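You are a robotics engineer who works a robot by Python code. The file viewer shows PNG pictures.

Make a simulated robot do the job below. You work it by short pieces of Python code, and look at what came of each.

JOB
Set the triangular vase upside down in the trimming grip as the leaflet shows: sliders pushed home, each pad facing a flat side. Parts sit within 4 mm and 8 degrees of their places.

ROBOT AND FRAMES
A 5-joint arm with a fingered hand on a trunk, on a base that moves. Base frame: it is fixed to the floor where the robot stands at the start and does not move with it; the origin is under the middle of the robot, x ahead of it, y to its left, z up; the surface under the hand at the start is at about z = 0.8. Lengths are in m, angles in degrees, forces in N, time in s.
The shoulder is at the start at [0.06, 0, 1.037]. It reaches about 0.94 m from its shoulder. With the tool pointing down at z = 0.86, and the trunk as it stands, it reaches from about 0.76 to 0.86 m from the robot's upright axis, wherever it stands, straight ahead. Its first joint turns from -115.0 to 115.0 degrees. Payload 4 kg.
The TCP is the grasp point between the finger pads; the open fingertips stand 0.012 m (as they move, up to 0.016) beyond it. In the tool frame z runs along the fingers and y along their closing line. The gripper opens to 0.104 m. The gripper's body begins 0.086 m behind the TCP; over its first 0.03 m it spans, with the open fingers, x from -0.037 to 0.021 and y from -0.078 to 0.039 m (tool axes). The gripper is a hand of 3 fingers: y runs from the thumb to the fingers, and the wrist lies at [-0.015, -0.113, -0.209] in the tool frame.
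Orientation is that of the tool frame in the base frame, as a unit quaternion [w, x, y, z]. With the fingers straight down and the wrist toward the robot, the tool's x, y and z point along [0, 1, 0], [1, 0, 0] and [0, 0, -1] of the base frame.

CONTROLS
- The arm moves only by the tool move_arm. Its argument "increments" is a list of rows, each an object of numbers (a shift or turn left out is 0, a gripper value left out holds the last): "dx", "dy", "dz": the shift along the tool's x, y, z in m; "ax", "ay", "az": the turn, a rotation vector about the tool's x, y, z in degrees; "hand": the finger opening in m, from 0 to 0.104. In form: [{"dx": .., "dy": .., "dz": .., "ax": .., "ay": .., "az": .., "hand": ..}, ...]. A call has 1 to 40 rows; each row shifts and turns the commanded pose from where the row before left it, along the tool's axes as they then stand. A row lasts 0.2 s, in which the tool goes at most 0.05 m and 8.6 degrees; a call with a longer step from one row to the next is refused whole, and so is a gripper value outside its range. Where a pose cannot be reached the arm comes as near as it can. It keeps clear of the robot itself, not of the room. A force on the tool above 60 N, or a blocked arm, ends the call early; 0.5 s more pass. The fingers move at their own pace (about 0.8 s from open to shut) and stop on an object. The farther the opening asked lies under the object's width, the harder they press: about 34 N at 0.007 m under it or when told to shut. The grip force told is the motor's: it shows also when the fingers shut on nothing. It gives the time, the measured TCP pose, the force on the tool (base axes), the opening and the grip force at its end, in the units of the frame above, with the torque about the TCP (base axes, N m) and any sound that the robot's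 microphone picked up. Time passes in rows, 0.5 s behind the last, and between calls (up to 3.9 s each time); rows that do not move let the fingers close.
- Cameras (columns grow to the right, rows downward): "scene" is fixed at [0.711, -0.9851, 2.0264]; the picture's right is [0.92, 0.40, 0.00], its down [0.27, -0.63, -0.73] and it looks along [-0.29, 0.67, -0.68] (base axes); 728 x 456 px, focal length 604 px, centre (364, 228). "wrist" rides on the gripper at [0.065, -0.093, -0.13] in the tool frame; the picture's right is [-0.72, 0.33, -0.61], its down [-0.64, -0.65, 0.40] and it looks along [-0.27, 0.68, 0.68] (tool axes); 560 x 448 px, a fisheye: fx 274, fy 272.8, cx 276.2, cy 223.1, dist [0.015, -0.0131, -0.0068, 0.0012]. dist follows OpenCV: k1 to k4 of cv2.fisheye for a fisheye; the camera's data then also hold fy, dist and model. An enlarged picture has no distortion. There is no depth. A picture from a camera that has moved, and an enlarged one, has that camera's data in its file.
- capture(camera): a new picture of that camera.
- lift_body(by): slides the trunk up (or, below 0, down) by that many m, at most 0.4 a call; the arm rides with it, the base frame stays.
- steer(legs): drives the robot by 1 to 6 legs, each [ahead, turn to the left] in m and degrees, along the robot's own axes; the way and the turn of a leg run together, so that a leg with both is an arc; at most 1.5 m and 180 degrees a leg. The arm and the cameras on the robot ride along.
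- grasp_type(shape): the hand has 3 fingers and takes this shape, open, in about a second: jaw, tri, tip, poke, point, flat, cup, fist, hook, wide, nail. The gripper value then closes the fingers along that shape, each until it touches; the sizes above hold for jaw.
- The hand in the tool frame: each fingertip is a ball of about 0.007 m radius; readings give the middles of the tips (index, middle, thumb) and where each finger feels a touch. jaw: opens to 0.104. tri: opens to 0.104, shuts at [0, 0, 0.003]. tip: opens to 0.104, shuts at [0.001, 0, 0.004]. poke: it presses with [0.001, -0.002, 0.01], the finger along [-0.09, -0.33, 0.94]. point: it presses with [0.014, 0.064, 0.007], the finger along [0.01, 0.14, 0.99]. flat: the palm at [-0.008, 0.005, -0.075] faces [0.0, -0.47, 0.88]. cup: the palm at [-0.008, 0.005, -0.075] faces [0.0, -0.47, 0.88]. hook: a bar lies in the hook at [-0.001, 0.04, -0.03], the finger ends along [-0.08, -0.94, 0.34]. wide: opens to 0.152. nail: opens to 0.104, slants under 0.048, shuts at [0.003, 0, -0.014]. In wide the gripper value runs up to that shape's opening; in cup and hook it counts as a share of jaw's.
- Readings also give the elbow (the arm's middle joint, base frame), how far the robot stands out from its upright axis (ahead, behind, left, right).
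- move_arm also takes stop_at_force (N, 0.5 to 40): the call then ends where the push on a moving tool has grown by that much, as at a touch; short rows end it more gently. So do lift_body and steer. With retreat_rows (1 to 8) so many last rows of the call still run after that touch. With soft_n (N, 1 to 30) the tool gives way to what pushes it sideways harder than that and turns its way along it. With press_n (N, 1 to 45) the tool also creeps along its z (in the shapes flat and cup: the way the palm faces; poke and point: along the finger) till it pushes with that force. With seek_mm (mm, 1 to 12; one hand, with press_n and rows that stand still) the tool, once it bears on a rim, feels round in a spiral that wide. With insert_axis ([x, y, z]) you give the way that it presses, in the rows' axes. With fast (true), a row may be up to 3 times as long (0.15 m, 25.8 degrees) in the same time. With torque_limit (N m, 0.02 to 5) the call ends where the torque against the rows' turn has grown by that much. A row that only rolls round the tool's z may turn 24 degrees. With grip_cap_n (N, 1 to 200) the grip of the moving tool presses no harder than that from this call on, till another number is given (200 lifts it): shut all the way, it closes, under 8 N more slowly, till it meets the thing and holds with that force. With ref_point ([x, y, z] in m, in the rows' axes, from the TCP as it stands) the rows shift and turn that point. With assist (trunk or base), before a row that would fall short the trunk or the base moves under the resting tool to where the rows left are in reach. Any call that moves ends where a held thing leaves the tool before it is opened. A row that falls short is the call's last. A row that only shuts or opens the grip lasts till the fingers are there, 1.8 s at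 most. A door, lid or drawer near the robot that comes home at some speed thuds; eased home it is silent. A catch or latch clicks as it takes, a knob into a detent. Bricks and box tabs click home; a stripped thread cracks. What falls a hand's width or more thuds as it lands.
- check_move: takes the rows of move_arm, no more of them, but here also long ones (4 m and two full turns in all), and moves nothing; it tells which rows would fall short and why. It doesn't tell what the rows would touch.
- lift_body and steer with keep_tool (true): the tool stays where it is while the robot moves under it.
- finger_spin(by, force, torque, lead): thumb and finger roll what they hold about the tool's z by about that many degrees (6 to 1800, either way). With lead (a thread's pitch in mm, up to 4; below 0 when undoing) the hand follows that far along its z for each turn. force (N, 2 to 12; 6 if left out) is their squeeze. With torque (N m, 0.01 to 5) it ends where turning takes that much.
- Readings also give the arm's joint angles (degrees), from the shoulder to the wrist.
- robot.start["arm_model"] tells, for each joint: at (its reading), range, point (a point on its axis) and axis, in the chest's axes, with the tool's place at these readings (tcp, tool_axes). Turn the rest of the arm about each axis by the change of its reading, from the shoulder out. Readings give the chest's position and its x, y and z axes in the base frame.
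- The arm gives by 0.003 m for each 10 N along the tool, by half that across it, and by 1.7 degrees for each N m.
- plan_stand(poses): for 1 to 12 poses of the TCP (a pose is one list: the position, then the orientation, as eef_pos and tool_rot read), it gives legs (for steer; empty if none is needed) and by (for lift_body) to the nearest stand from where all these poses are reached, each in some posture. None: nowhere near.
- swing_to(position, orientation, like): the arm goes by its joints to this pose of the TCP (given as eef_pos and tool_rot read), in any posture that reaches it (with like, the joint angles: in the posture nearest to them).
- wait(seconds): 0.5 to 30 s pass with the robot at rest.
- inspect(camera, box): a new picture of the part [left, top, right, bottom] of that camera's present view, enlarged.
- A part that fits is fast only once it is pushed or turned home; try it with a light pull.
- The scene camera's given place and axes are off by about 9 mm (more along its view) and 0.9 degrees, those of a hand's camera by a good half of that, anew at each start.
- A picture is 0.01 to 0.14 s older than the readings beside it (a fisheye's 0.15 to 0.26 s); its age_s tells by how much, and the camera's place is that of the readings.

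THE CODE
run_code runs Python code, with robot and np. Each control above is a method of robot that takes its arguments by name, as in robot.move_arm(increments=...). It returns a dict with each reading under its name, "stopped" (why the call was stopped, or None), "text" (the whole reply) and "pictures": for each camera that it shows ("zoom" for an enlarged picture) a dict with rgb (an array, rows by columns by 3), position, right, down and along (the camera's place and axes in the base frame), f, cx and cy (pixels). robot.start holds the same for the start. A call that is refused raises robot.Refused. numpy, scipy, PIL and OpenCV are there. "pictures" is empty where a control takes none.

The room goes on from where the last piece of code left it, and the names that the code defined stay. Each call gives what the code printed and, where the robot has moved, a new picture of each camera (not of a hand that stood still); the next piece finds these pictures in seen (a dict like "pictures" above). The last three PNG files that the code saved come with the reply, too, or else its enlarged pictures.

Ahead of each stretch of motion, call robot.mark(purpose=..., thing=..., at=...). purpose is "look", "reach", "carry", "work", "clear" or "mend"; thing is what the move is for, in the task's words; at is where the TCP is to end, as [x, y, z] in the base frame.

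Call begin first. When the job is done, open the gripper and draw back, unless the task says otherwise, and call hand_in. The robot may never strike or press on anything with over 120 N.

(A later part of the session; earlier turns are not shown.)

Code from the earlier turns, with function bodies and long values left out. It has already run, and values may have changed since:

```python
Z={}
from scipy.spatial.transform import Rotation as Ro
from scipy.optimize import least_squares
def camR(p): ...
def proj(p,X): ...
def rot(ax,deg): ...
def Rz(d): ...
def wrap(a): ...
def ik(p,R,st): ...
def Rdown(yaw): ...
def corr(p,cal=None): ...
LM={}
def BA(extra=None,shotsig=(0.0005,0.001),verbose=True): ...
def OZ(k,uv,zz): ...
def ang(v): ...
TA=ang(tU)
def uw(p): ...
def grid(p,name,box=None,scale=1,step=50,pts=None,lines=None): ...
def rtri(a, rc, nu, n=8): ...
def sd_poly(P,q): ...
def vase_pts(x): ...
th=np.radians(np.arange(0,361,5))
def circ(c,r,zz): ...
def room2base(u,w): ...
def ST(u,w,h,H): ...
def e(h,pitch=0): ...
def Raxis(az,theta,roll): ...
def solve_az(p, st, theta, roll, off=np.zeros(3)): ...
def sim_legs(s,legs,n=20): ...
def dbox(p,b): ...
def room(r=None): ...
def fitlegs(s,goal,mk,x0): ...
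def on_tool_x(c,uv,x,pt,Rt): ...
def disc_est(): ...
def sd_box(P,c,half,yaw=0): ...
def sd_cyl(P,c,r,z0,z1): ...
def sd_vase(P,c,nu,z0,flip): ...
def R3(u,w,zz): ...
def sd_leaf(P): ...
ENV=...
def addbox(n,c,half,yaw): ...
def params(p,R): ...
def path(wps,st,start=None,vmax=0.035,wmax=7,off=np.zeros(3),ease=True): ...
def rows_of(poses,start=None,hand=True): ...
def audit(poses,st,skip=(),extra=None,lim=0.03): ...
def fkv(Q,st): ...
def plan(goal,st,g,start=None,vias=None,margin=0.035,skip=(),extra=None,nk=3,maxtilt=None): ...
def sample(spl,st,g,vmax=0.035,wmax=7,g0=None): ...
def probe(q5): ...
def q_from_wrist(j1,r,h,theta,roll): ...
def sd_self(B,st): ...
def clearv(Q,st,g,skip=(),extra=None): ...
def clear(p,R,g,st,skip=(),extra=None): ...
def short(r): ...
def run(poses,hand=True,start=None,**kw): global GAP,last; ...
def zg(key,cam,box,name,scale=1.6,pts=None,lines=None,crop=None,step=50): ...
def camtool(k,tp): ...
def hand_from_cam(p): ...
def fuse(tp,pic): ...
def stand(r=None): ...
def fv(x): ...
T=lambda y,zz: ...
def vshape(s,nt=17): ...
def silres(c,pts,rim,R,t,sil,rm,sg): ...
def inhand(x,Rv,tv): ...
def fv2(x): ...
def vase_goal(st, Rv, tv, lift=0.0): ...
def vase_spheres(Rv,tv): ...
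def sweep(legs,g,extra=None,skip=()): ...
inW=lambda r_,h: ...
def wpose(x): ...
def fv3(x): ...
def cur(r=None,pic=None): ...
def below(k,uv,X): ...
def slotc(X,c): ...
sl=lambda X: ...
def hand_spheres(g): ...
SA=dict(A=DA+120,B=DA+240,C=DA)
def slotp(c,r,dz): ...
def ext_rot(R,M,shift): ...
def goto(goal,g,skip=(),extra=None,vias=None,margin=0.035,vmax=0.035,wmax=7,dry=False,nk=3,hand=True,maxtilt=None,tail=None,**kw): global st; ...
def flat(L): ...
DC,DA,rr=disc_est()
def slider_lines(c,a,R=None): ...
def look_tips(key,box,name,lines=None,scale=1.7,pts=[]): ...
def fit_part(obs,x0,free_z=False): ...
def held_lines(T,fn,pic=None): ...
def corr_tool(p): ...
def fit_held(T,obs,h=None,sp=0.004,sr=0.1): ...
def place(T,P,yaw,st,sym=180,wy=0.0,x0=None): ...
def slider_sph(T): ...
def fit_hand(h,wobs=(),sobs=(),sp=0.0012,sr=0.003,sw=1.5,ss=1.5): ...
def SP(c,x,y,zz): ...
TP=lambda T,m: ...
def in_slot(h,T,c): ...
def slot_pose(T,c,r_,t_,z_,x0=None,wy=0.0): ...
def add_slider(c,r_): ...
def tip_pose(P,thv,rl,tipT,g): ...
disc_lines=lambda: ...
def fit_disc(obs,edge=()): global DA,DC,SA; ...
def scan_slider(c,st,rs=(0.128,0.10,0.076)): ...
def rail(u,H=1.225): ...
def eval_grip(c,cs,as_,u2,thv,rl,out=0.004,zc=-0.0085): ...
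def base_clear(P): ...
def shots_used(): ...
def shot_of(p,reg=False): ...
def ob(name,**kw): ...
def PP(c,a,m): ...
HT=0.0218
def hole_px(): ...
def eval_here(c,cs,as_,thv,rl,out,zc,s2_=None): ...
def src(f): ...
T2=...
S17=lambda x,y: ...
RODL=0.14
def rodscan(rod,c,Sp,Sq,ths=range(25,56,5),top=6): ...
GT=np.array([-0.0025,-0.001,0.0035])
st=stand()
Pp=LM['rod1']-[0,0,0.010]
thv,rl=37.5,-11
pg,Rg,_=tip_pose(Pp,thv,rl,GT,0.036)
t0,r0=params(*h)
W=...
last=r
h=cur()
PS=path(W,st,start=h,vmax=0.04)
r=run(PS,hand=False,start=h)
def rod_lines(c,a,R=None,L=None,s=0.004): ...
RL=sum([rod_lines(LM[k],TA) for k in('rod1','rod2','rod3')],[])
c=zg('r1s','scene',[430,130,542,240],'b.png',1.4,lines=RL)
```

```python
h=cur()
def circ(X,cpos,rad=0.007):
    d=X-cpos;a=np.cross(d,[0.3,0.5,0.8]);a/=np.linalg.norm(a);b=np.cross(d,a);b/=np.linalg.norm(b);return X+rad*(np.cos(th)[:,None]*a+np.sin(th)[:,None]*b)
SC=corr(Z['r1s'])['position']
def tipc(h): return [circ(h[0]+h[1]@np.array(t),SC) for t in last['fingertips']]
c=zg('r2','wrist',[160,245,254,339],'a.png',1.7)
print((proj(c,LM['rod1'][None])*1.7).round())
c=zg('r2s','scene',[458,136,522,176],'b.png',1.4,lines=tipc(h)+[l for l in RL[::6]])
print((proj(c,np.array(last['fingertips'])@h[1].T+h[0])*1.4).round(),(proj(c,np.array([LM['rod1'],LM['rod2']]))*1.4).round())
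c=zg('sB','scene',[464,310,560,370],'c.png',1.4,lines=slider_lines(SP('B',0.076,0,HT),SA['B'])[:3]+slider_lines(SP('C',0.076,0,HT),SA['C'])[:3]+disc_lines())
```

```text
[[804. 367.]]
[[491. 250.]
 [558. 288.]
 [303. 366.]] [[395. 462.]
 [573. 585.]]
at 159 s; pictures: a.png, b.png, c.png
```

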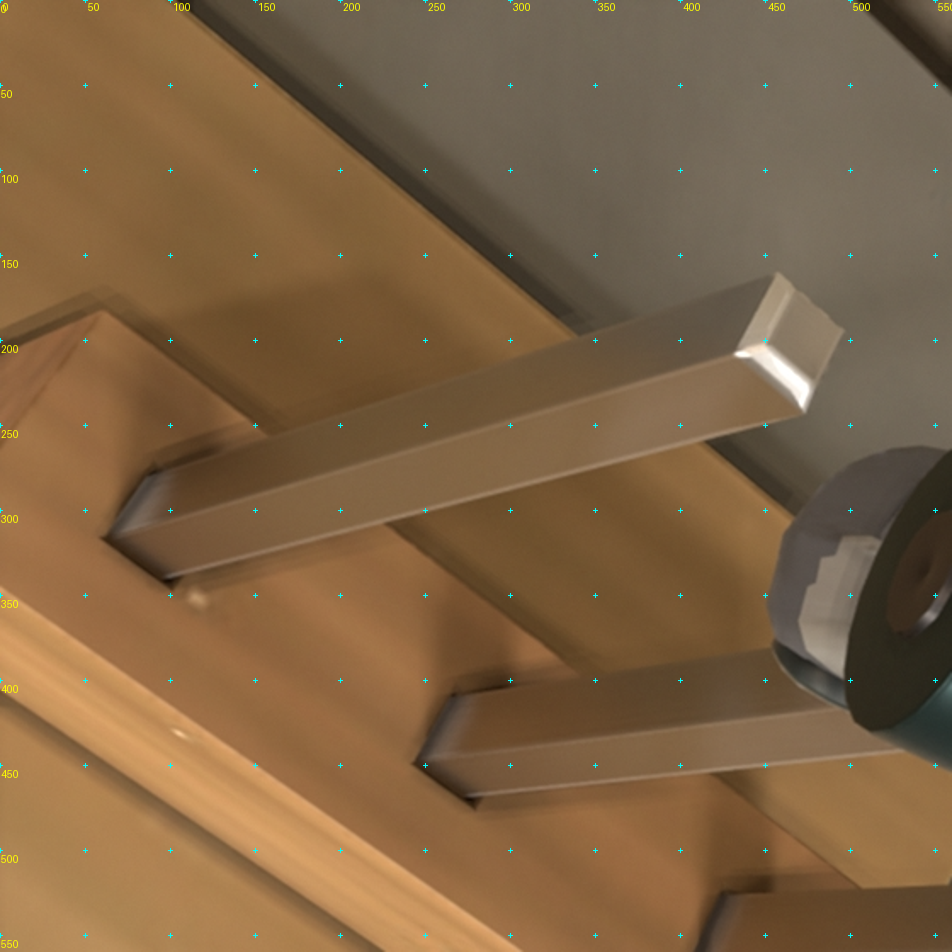

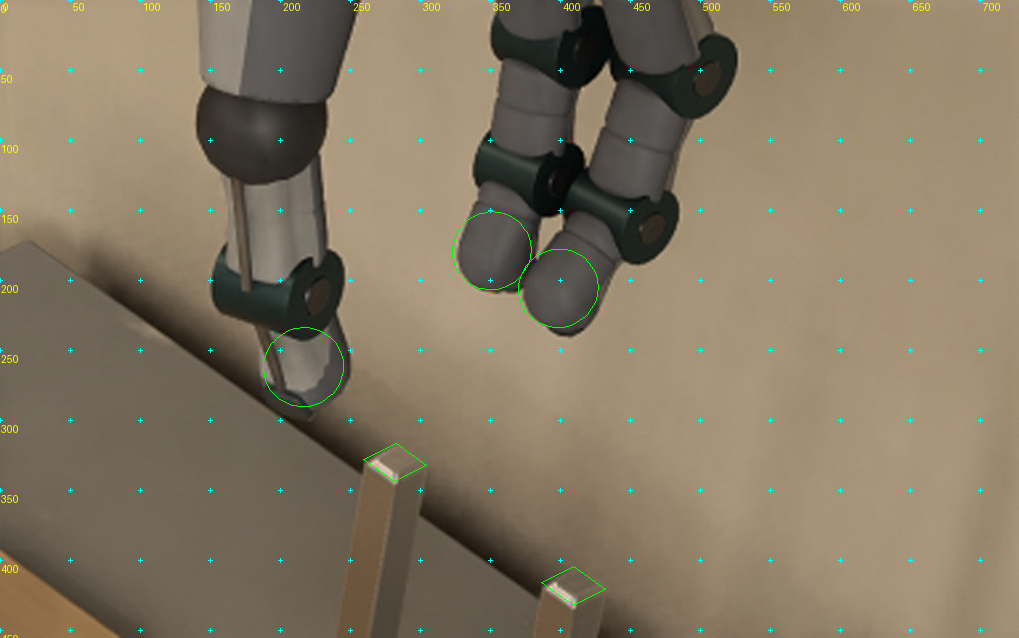

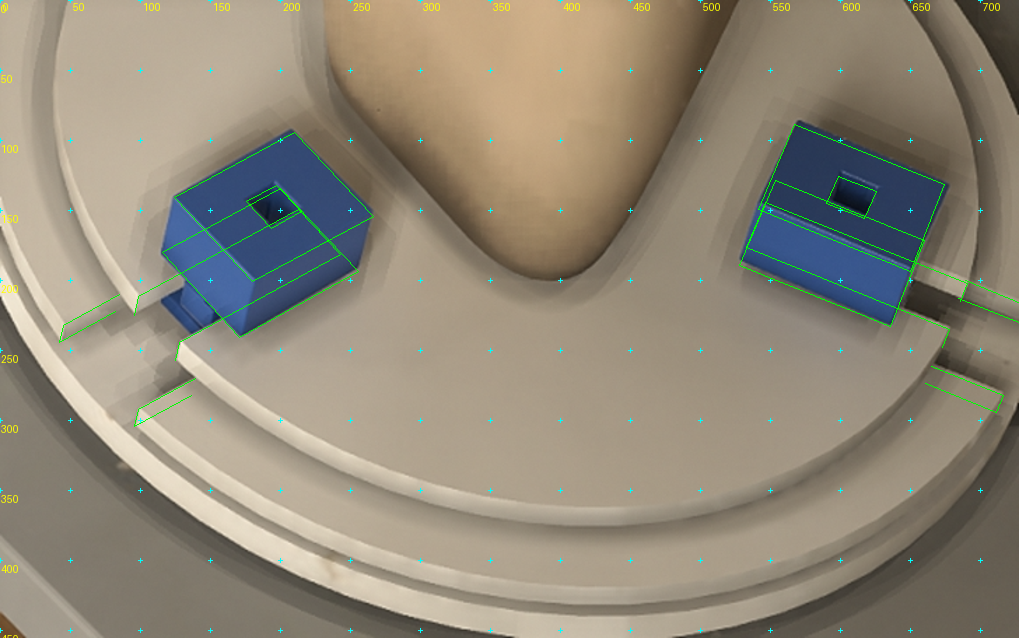

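```python
S14=lambda x,y:(x/1.4,y/1.4)
CT=corr_tool(Z['r2']);CT1=corr_tool(Z['r1']);CS=corr(Z['r2s']);TIPS=np.array(last['fingertips'])
def f(x):
    p=h[0]+x[:3];R=Ro.from_rotvec(x[3:6]).as_matrix()@h[1];X=x[6:9];a=x[9];s=x[10];o=[]
    for m,uv in [((-1,1),(776,272)),((1,1),(845,332)),((1,-1),(806,413)),((-1,-1),(734,355))]:
        o+=[(proj(CT,((X+Rz(a)@[m[0]*s,m[1]*s,0]-p)@R)[None])[0]-S17(*uv))/1.5]
    o+=[(proj(CS,X[None])[0]-S14(396,464))/1.2]
    for t,uv in zip(TIPS,[(494,254),(562,293),(306,369)]): o+=[(proj(CS,(p+R@t)[None])[0]-S14(*uv))/3]
    return np.concatenate(o+[x[:3]/0.0012,x[3:6]/0.003])
s=least_squares(f,np.r_[np.zeros(6),LM['rod1'],TA,0.004],x_scale=[.001]*3+[.003]*3+[.001]*3+[1,.001])
print(s.x[:3]*1000,np.degrees(s.x[3:6]),s.x[6:9],(s.x[6:9]-LM['rod1'])*1000,s.x[9]-TA,s.x[10]*2000,f(s.x).round(1))
hr=(h[0]+s.x[:3],Ro.from_rotvec(s.x[3:6]).as_matrix()@h[1]);X1=s.x[6:9].copy()
# rack hole, rod 1
cw=corr(Z['r2'])
for uv in [(101,538),(172,589),(152,470)]:
    d=np.array([(uv[0]/1.7-CT['cx'])/CT['f'],(uv[1]/1.7-CT['cy'])/CT['f'],1])@np.array([CT['right'],CT['down'],CT['along']]);d=hr[1]@d;o=hr[0]+hr[1]@CT['position']
    for zz in (0.838,0.842): P=o+d*(zz-o[2])/d[2];print(zz,((P-X1)@Rz(TA)*1000).round(1))
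```

```text
[ 0.5982 -0.3032 -0.5092] [-0.0124  0.015  -0.0108] [0.4793 0.4232 0.9569] [ 0.2104  0.9137 -1.0399] 1.9849812793781467 7.902667461051645 [ 0.1  0.3  0.  -0.3 -0.2  0.3 -0.  -0.1  0.2 -0.2 -0.2  0.  -0.5 -0.3 -0.2  0.3  0.5 -0.3 -0.4 -0.1  0.1 -0.1]
0.838 [  -3.5   -2.9 -118.9]
0.842 [  -4.6   -4.3 -114.9]
0.838 [   6.4   -2.8 -118.9]
0.842 [   5.2   -4.1 -114.9]
0.838 [  -3.5    6.  -118.9]
0.842 [  -4.5    4.6 -114.9]
at 159 s; pictures: none, as the robot has not moved
```

```python
LM['rod1']=X1+[0,0,0.0011]
Pp=LM['rod1']-[0,0,0.009];thv,rl=37.5,-10.5
pg,Rg,_=tip_pose(Pp,thv,rl,GT,0.036);print(ang(Rg[:,1])-TA)
PS=path([(pg,thv,rl,0.038)],st,start=hr,vmax=0.016)
r=run(PS,hand=False,start=hr)
RL=sum([rod_lines(LM[k],TA+1) for k in('rod1','rod2','rod3')],[])
c=look_tips('r3',[205,205,325,325],'a.png',lines=RL[:6])
h=cur()
c=zg('r3s','scene',[452,144,516,184],'b.png',1.4,lines=tipc(h)+[l for l in RL[::6]])
```

```text
89.6573115089167
{'stopped': None, 'clock': 160.2, 'eef_pos': [0.4737, 0.4265, 0.9527], 'wrist_force': [-0.3, 0.4, 0.0], 'torque': [0.03, -0.03, 0.02], 'finger_gap': 0.0373, 'finger_force': 0.0, 'fingertips': [[0.0066, 0.0267, 0.0039], [-0.0107, 0.026, 0.0037], [-0.0007, -0.0273, 0.0029]], 'joint angles': [-74.7, 54.1, 0.0, 82.6, 0.0, 5.7, -10.5], 'chest position': [-0.0059, -0.081, 1.2262]} ["joints allow a turn about the tool's z of: [0.0, 0.0]"]
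pos err mm [-1.5  0.4  0.6] rot err [ 0.04 -0.04  0.11]
at 160 s; pictures: scene, wrist, a.png, b.png
```

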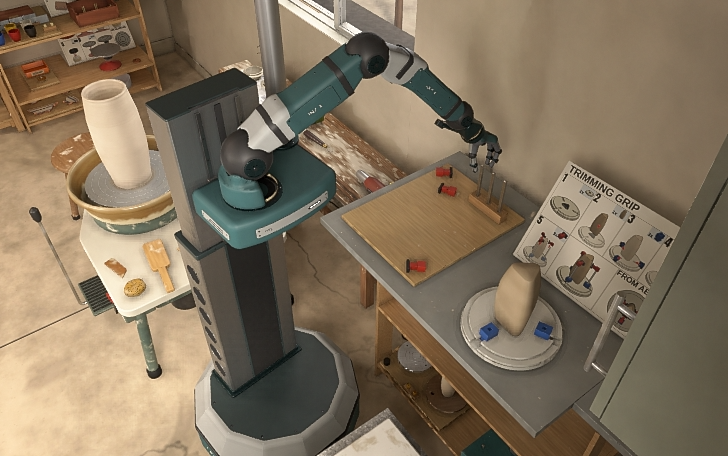

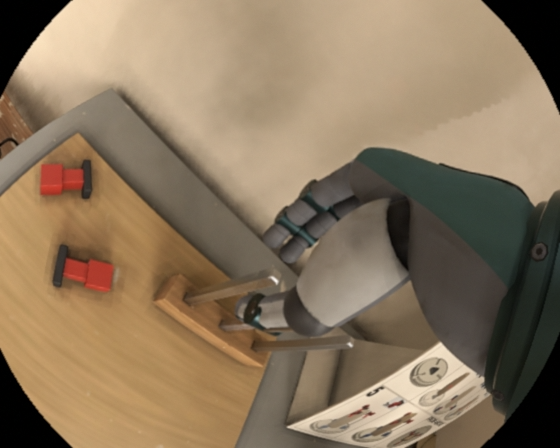

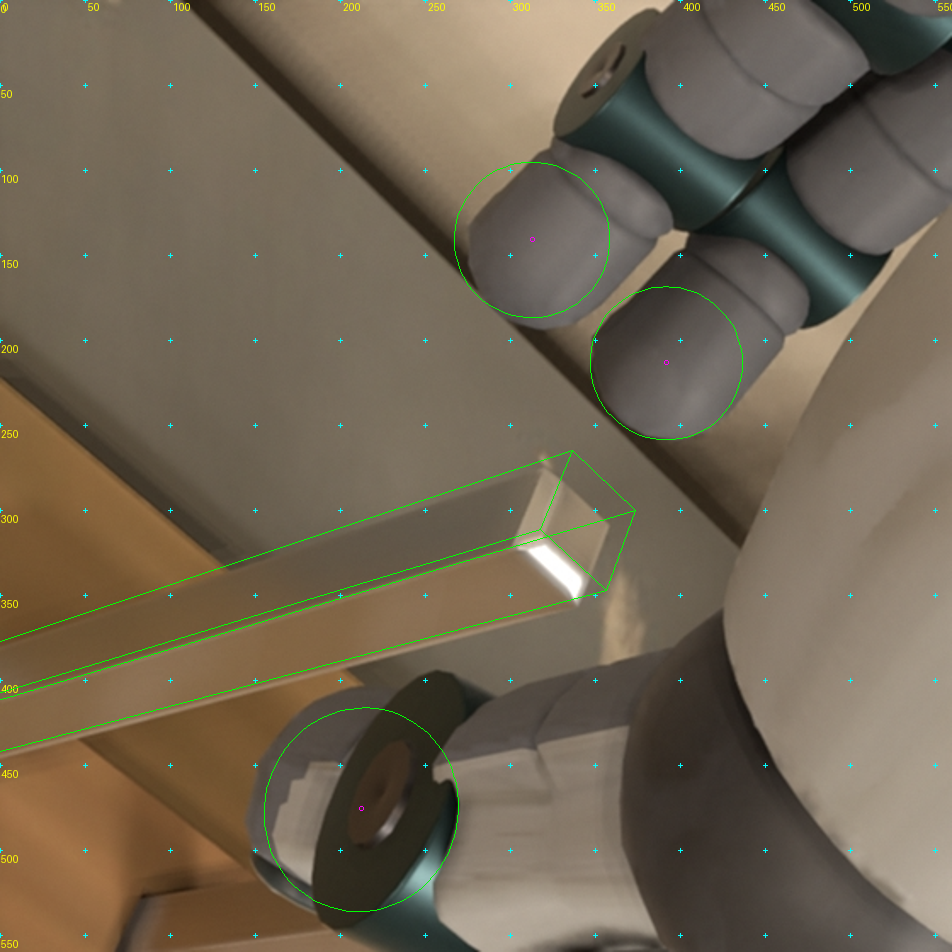

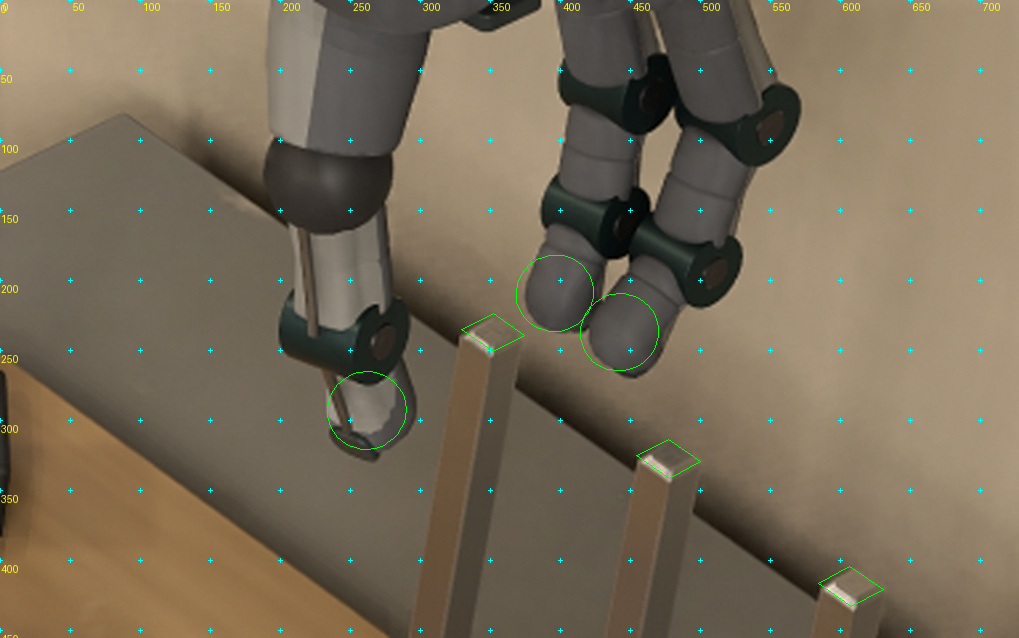

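```python
def shoulder(X,a,m,s=0.00397): return X+Rz(a)@[m[0]*s,m[1]*s,0]
CM=[(-1,1),(1,1),(1,-1),(-1,-1)]
h=fit_hand(cur(),[('r3',shoulder(X1,TA+2,m),S17(*uv)) for m,uv in zip(CM,[(543,467),(609,524),(578,604),(512,546)])],[('r3s',t,S14(*uv)) for t,uv in zip(last['fingertips'],[(561,296),(626,337),(374,413)])],ss=3)
print('rod shoulder in tool',(h[1].T@(X1-h[0])*1000).round(1),'axis',(h[1].T@[0,0,-1]).round(3))
d=h[1].T@(X1-h[0]);ax=h[1].T@[0,0,-1];print('at tip level',((d+ax*(0.0035-d[2])/ax[2])*1000).round(1))
```

```text
hand corr mm [1.5 0.7 0.2] deg [-0.01  0.01  0.  ] res [ 0. -1. -1. -0.  1.  1.  0. -0.  0. -0.  0. -1.  0. -0.]
rod shoulder in tool [-3.8 -1.9 -3.5] axis [ 0.111 -0.001  0.994]
at tip level [-3.1 -2.   3.5]
at 160 s; pictures: none, as the robot has not moved
```

```python
r=robot.move_arm(increments=[dict(dx=-0.0012,dy=-0.0007),dict(hand=0.0)],grip_cap_n=7.5);last=r;short(r);GAP=0.0
c=look_tips('r4',[170,200,320,350],'a.png',lines=RL[:6])
h=cur()
c=zg('r4s','scene',[452,148,516,188],'b.png',1.4,lines=[l for l in RL[::6]])
```

```text
{'stopped': None, 'clock': 162.1, 'eef_pos': [0.4751, 0.4261, 0.9515], 'wrist_force': [0.2, -0.8, -0.4], 'torque': [0.01, 0.0, 0.04], 'finger_gap': 0.0036, 'finger_force': 5.4, 'fingertips': [[0.006, 0.0074, 0.0041], [-0.011, 0.0068, 0.0042], [-0.0002, -0.0102, 0.0026]], 'joint angles': [-74.6, 54.0, 0.0, 82.7, 0.0, 5.6, -10.6], 'chest position': [-0.0059, -0.081, 1.2262]} ['touch: [[0.0021, 0.0033, 0.0039], [-0.007, 0.0036, 0.0031], [0.0004, -0.0042, 0.0024]]', "joints allow a turn about the tool's z of: [0.0, 0.0]"]
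at 162 s; pictures: scene, wrist, a.png, b.png
```

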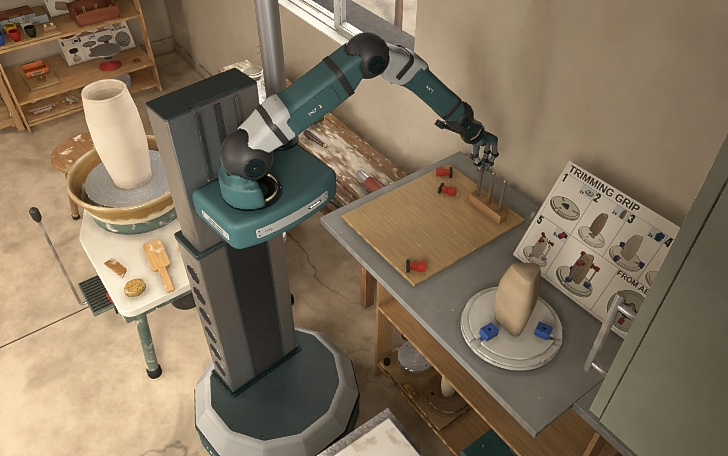

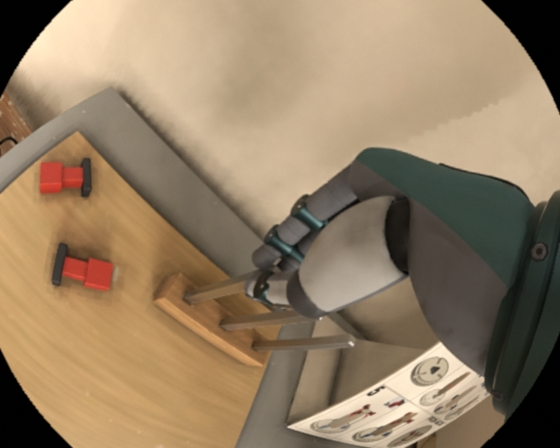

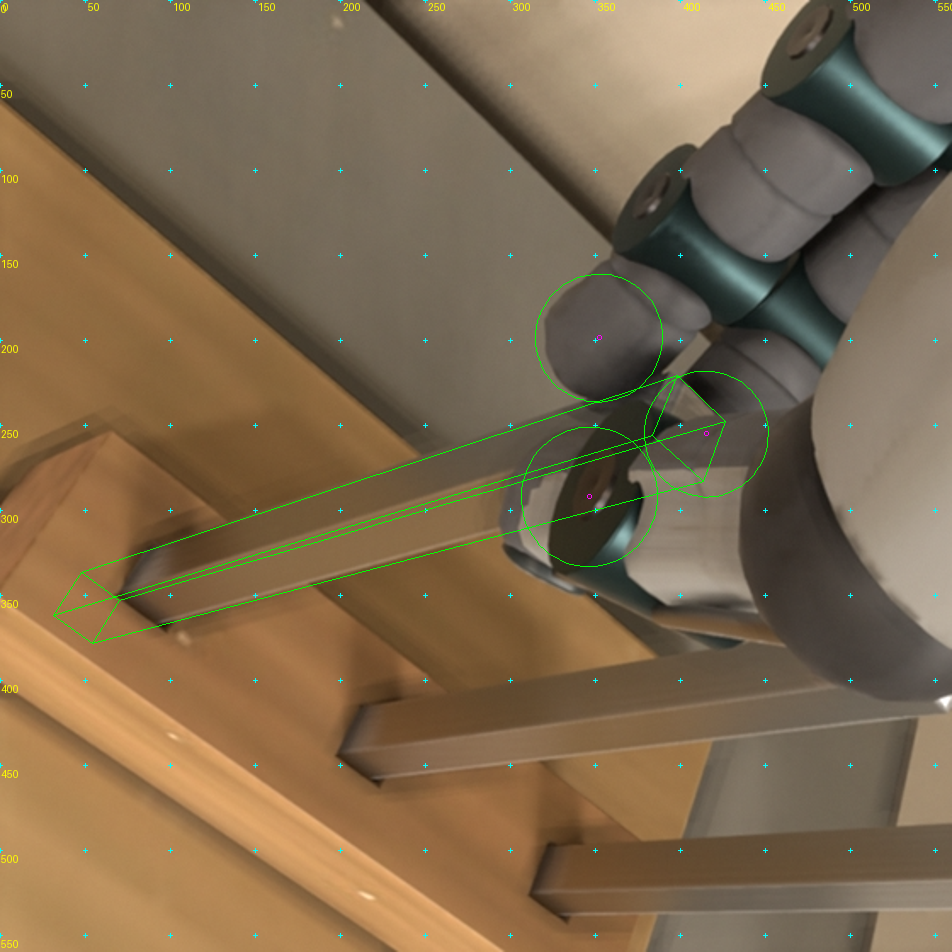

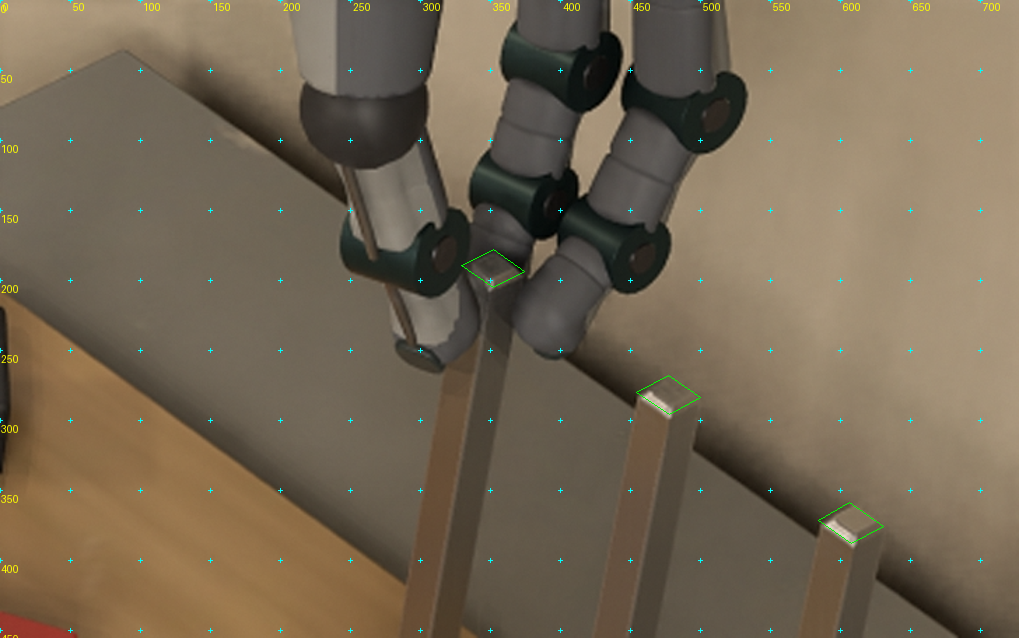

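```python
h=fit_hand(cur(),[]) if False else cur()
TR=(h[1].T@(LM['rod1']-h[0]),h[1].T@Rz(TA+1))
robot.mark(purpose='carry',thing='square rod',at=[float(x) for x in SP('A',0.076,0,HT+0.11)])
t0,r0=params(*h)
PS=path([(h[0]+[0,0,0.065],t0,r0,0.0)],st,start=h,vmax=0.014)
r=run(PS,hand=False,start=h,grip_cap_n=14)
del ENV['rod1']
h=cur()
c=zg('r5','wrist',[170,225,290,345],'a.png',1.7,lines=held_lines(TR,rod_lines))
c=zg('r5s','scene',[428,135,540,205],'b.png',1.4,lines=rod_lines(h[0]+h[1]@TR[0],0,h[1]@TR[1]))
```

```text
{'stopped': None, 'clock': 163.8, 'eef_pos': [0.4739, 0.4252, 1.0161], 'wrist_force': [-0.5, -0.4, 0.3], 'torque': [0.01, 0.02, 0.02], 'finger_gap': 0.0008, 'finger_force': 14.1, 'fingertips': [[0.0071, 0.002, 0.0034], [-0.0101, 0.0065, 0.0043], [0.0024, -0.0067, 0.0021]], 'joint angles': [-74.6, 46.9, 0.0, 84.0, 0.0, 11.5, -10.6], 'chest position': [-0.006, -0.0811, 1.2262]} ['touch: [[0.003, 0.0009, 0.0029], [-0.0067, 0.0036, 0.004], [-0.0008, -0.0013, 0.0028]]', "joints allow a turn about the tool's z of: [0.0, 0.0]"]
pos err mm [-0.5 -1.  -0.7] rot err [ 0.04  0.03 -0.16]
at 164 s; pictures: scene, wrist, a.png, b.png
```

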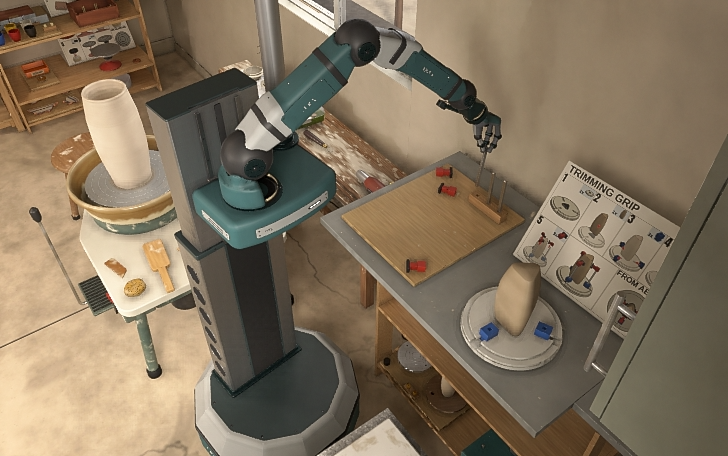

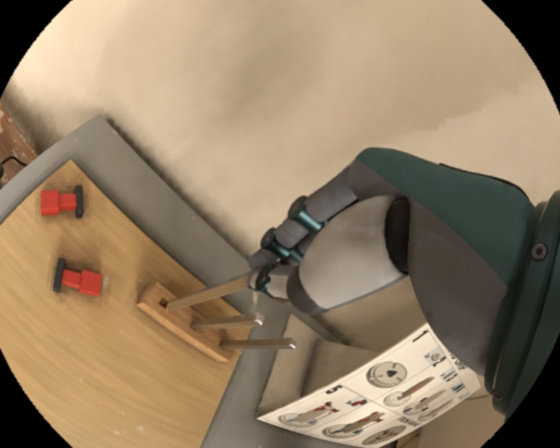

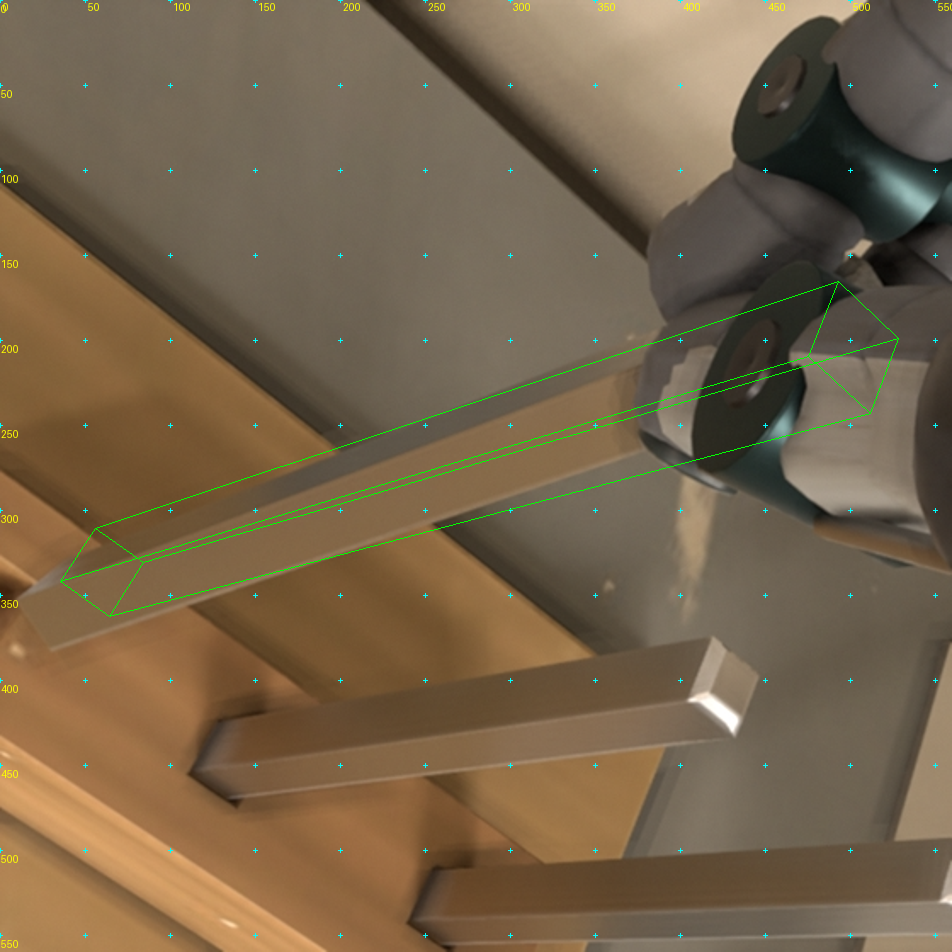

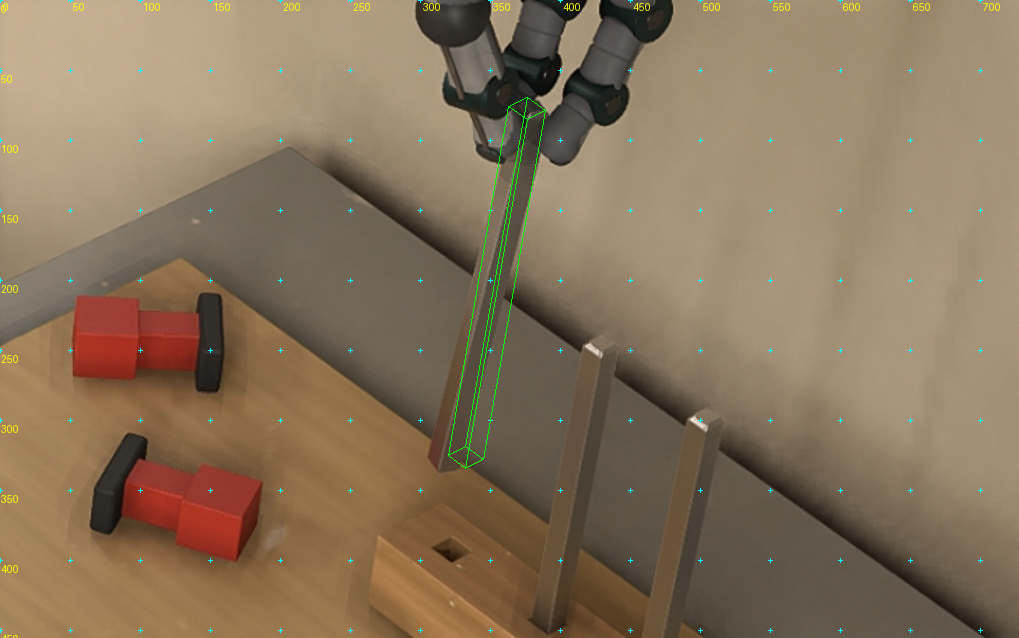

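```python
c=zg('r6','wrist',[160,240,254,334],'a.png',1.7)
c=zg('r6s','scene',[448,138,528,188],'b.png',1.4)
c=zg('r6t','scene',[462,172,494,192],'c.png',1.4)
r=robot.wait(seconds=0.5) if False else None
```

```text
at 164 s; pictures: a.png, b.png, c.png
```

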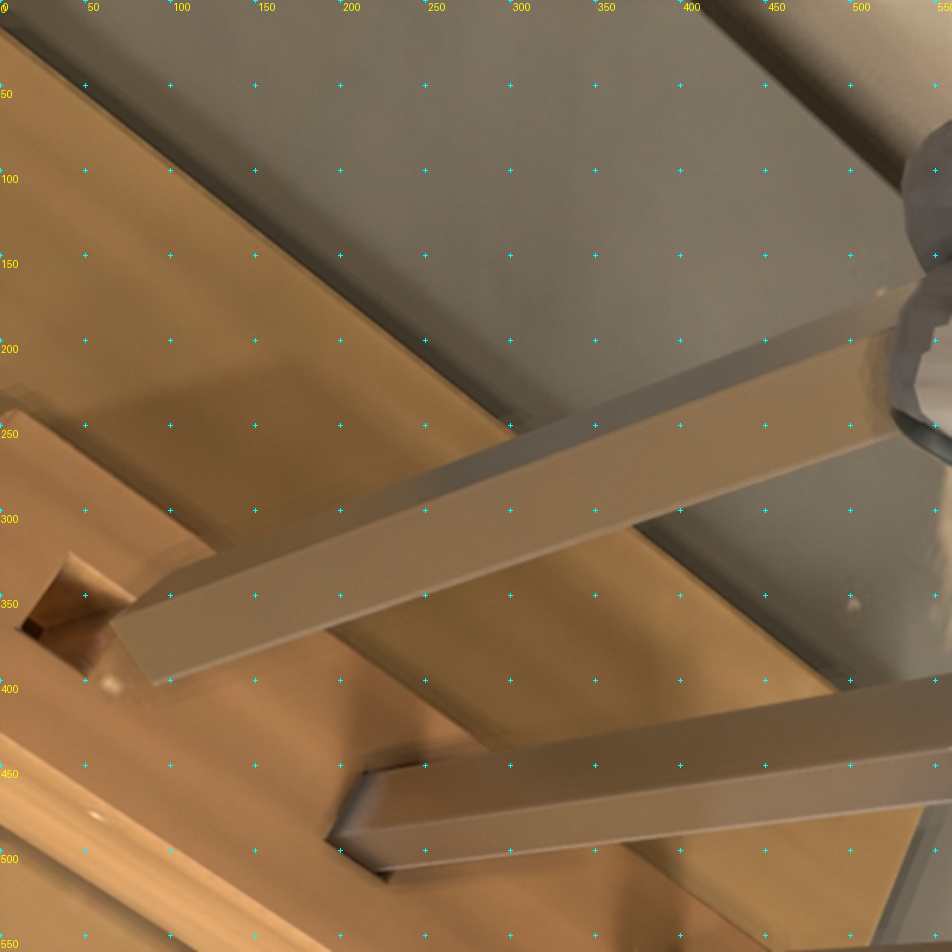

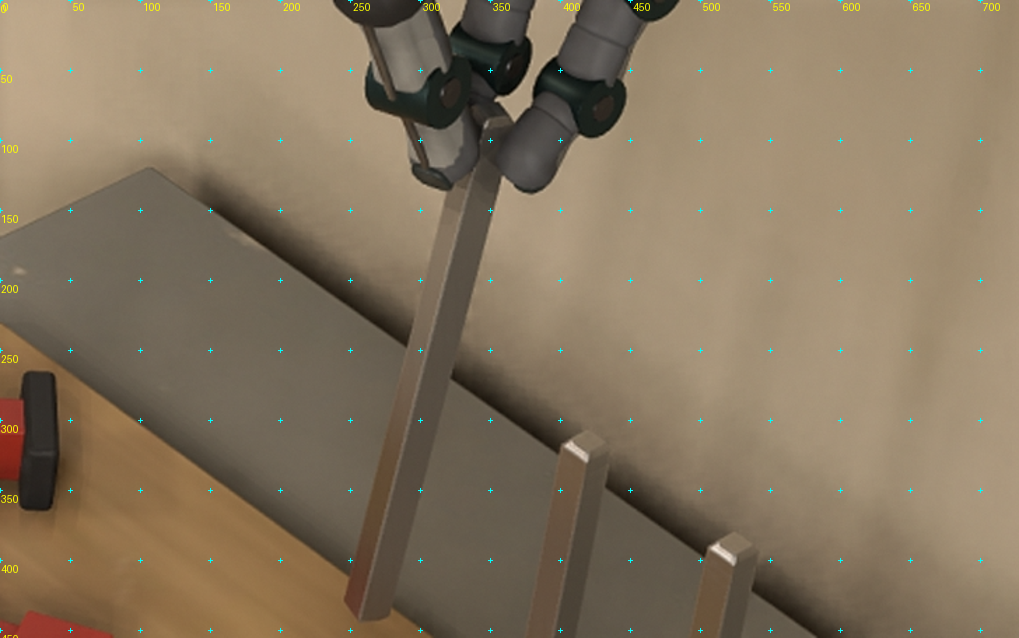

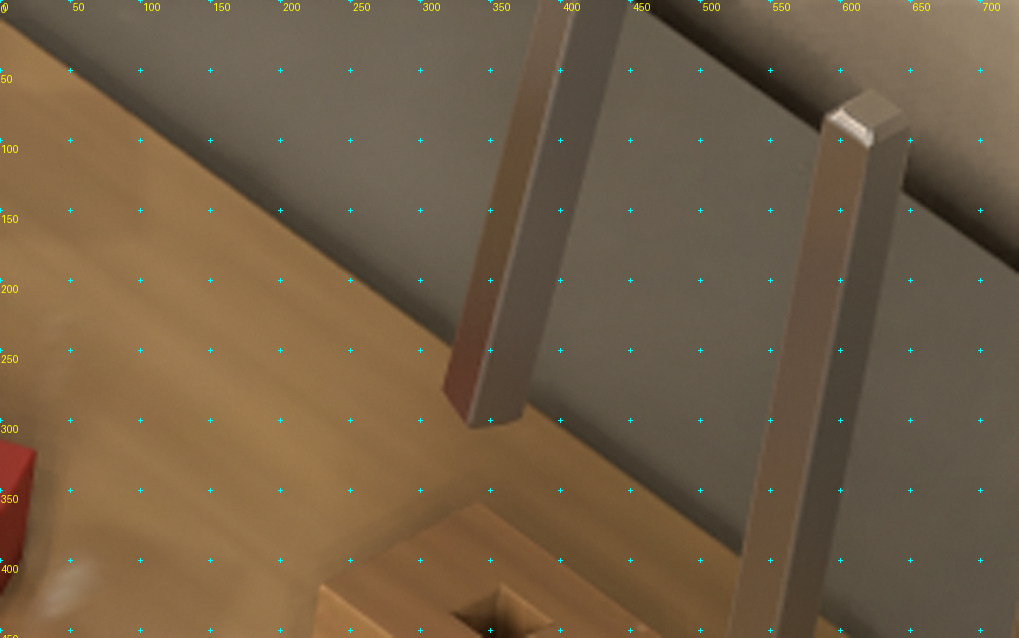

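```python
RS=0.00397
def cams_tool(keys,h):
    C={}
    for k in keys:
        if shot_of(Z[k])=='S':
            c=corr(Z[k]);o=dict(c);o['position']=h[1].T@(c['position']-h[0]);o['right'],o['down'],o['along']=(h[1].T@camR(c)).T;C[k]=o
        else: C[k]=corr_tool(Z[k])
    return C
def fit_rod(T,pts,edges,h,L=None,sL=1e-4,sp=0.003,sr=0.3,ssc=0.001):
    """T: rod top frame in the tool; pts (key,(sx,sy,'b'|'t'),uv); edges (key,(sx,sy),uv)"""
    L=L or RODL;C=cams_tool({o[0] for o in pts+edges},h);isS={k:shot_of(Z[k])=='S' for k in C}
    un=lambda x:(T[0]+x[:3],Ro.from_rotvec(x[3:6]).as_matrix()@T[1])
    def f(x):
        t,R=un(x);o=[];Lx=L+x[9]
        P=lambda k,m,zz:proj(C[k],(R@np.array([m[0]*RS,m[1]*RS,zz])+t+(x[6:9] if isS[k] else 0))[None])[0]
        for k,m,uv in pts: o+=list((P(k,m,-0.0011 if m[2]=='t' else -Lx+0.0011)-uv)/1.5)
        for k,m,uv in edges:
            a,b=P(k,m,0),P(k,m,-Lx);d=(b-a)/np.linalg.norm(b-a);o.append((d[0]*(uv[1]-a[1])-d[1]*(uv[0]-a[0]))/1.2)
        return np.r_[o,x[:3]/sp,x[3:6]/sr,x[6:9]/ssc,x[9]/sL]
    s=least_squares(f,np.zeros(10),x_scale=[.001]*3+[.01]*3+[.001]*4,loss='soft_l1');cov=np.linalg.inv(s.jac.T@s.jac);Tn=un(s.x);Rw=h[1]@Tn[1]
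    print('shift mm',(s.x[:3]*1000).round(1),'sd',(np.sqrt(np.diag(cov))*([1000]*3+[57]*3+[1000]*4)).round(2),'res',(f(s.x)[:-10]*1.4).round(0),'scene off',(s.x[6:9]*1000).round(1),'L',round(L+s.x[9],4))
    print('room yaw',round(ang(Rw[:,0])-TA,1),'tilt',np.degrees(Rw[:2,2]).round(2));return Tn
h=fit_hand(cur(),[('r5',shoulder(LM['rod2']-[0,0,.0011],TA,m),S17(*uv)) for m,uv in zip(CM,[(712,636),(759,678),(736,737),(688,698)])])
TR1=fit_rod((TR[0],TR[1]@Rz(-20)),[('r6',(-1,-1,'b'),S17(109,622)),('r6',(1,-1,'b'),S17(154,685)),('r6',(-1,1,'b'),S17(172,570)),
  ('r6t',(-1,-1,'b'),S14(442,390)),('r6t',(1,-1,'b'),S14(469,428)),('r6t',(1,1,'b'),S14(521,417)),('r6s',(1,-1,'t'),S14(485,127))],
  [('r6',(-1,-1),S17(880,333)),('r6',(1,-1),S17(890,436)),('r6',(-1,1),S17(900,287)),('r6',(-1,1),S17(520,434)),('r6',(1,-1),S17(634,525)),
   ('r6s',(-1,-1),S14(447,200)),('r6s',(1,-1),S14(465,200)),('r6s',(1,1),S14(496,200))],h,sL=0.01)
c=zg('r6','wrist',[160,240,254,334],'a.png',1.7,lines=held_lines(TR1,rod_lines))
c=zg('r6s','scene',[448,138,528,188],'b.png',1.4,lines=rod_lines(h[0]+h[1]@TR1[0],0,h[1]@TR1[1]))
```

```text
hand corr mm [-1.4 -1.5 -1.4] deg [-0.01  0.03 -0.02] res [ 1.  0. -0. -2. -1.  0. -0.  1.]
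shift mm [-0.1  3.9 -0.3] sd [0.32 0.5  1.25 0.19 0.11 1.02 1.17 0.87 0.96 0.63] res [ 0. -0.  1. -0. -1.  0. -0.  0. -0. -1.  0.  1. -0. -0. -0.  1.  0.  1. -1. -2.  1.  0.] scene off [-0.7  1.3 -0.2] L 0.1414
room yaw -17.0 tilt [3.14 3.15]
at 164 s; pictures: a.png, b.png
```

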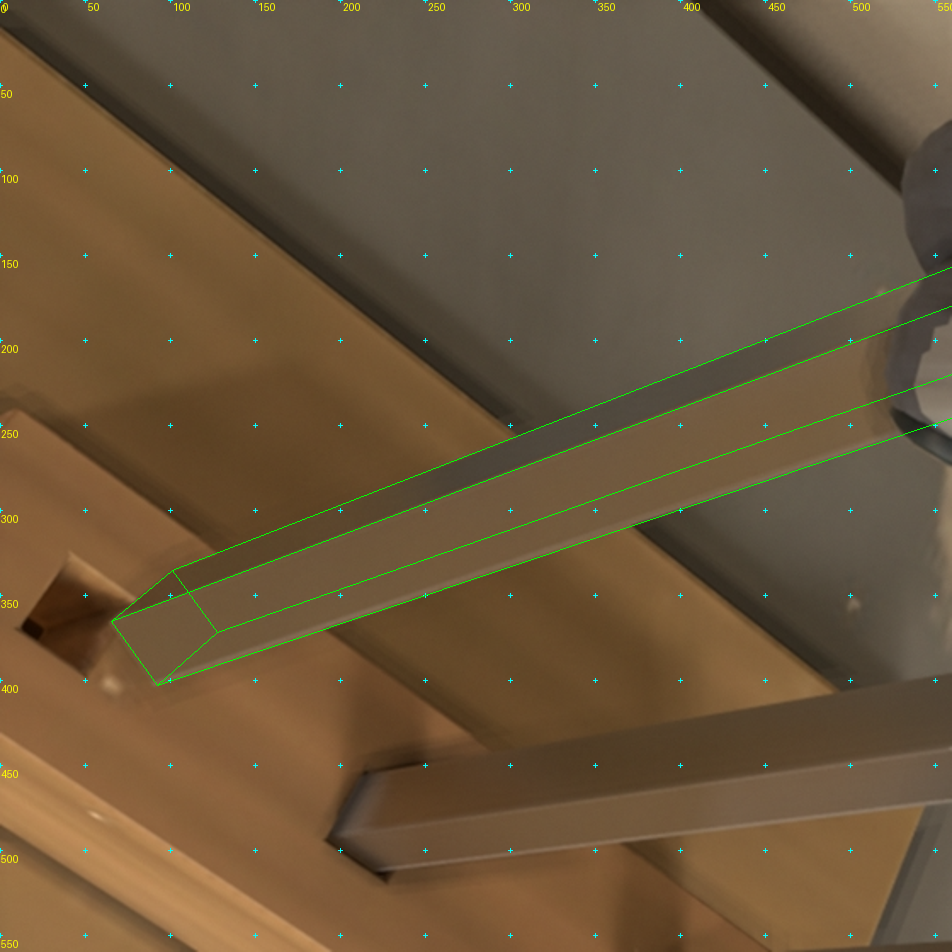

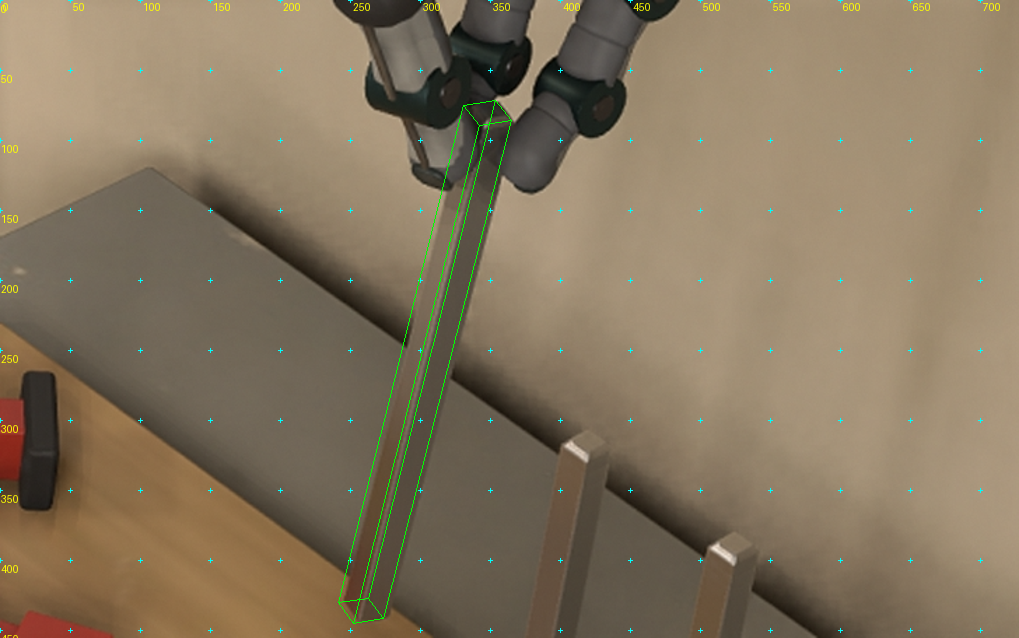

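```python
RODL=0.141
def rod_sph(T): return np.array([[*(T[0]+T[1]@[0,0,-zz]),0.0055] for zz in np.linspace(0.02,RODL-0.005,12)])
def rod_pose(T,c,zb,S=None,dr=0,dt=0,x0=None,full=False,r_=0.076):
    o=place(T,SP(c,r_+dr,dt,HT+zb+RODL),SA[c],S or st,sym=90,x0=x0);return o if full else (o[0],o[1],0.0)
for b in (0.15,0.18,0.21,0.24,0.27,0.30):
    s_=sim_legs(room(),[[b,0]],2)[-1];S=ST(*s_,1.225)
    p_,R_,x,ye,tl=rod_pose(TR1,'A',-0.02,S,full=True);cl,q,m=clear(p_,R_,0.012,S)
    print(b,s_.round(3),round(ye,1),x.round(1),round(m),{k:round(v,3) for k,v in cl.items() if v<0.04},{k:float(v) for k,v in base_clear(sim_legs(room(),[[b,0]],6)).items() if v<0.06})
```

```text
0.15 [ 0.187 -0.055  6.657] -6.0 [ 42.1 -11.2] 24 {'vase': 0.029} {'shelf': 0.032}
0.18 [ 0.217 -0.051  6.657] -3.4 [ 42.1 -11.2] 20 {'vase': 0.03} {'shelf': 0.028}
0.21 [ 0.247 -0.048  6.657] -0.6 [ 42.1 -11.2] 17 {'vase': 0.03} {'shelf': 0.025}
0.24 [ 0.276 -0.044  6.657] 2.4 [ 42.1 -11.2] 14 {'vase': 0.031} {'shelf': 0.021}
0.27 [ 0.306 -0.041  6.657] 5.6 [ 42.1 -11.2] 12 {'vase': 0.03} {'shelf': 0.018}
0.3 [ 0.336 -0.037  6.657] 9.0 [ 42.1 -11.2] 9 {'self': 0.04, 'vase': 0.029} {'shelf': 0.014, 'counter': 0.041}
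at 164 s; pictures: none, as the robot has not moved
```

```python
st=stand();h=cur();GAP=0.012
Ppre=R3(0.262,0.385,DC[2]+HT+0.02+RODL)
p_,R_,x,ye,tl=place(TR1,Ppre,0,st,sym=90)
PS=path([(h[0]+0.05*e(TA-88)+[0,0,0.004],40,-11,0.012),(p_,x[0],x[1],0.012)],st,start=h,vmax=0.035)
audit(PS,st,extra=rod_sph(TR1),lim=0.045)
r=run(PS,hand=False,start=h)
sweep([[0.215,0]],0.012,extra=rod_sph(TR1))
c=zg('r7','wrist',[160,240,254,334],'a.png',1.2,lines=held_lines(TR1,rod_lines))
```

```text
9 rows; joint margin 14.2 (8, array([-63.,  25., 133., -19., -11.])) near: {'rod2': (0.0368, 0)}
{'stopped': None, 'clock': 166.2, 'eef_pos': [0.417, 0.1962, 1.0077], 'wrist_force': [-0.9, -0.8, -1.2], 'torque': [0.04, 0.0, -0.02], 'finger_gap': 0.0002, 'finger_force': 13.5, 'fingertips': [[0.0068, 0.0013, 0.0027], [-0.011, 0.0067, 0.0051], [0.0013, -0.0059, 0.0018]], 'joint angles': [-62.5, 24.1, 0.0, 132.7, 0.0, -18.8, -11.1], 'chest position': [-0.0061, -0.0811, 1.2262]} ['touch: [[0.0026, 0.001, 0.0025], [-0.0082, 0.0042, 0.004], [-0.0009, -0.0023, 0.0027]]', "joints allow a turn about the tool's z of: [0.0, 0.0]"]
pos err mm [ 0.3 -0.7  0.6] rot err [-0.1  0.2 -0.1]
end [ 0.252 -0.047  6.657] {'shelf': 0.024, 'counter': 0.123, 'wleg': 0.152, 'wtable': 0.163, 'table': 0.102, 'ctop': 0.195} {'table': 0.073, 'board': 0.058, 'disc': 0.046, 'slA': 0.034}
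at 166 s; pictures: scene, wrist, a.png
```

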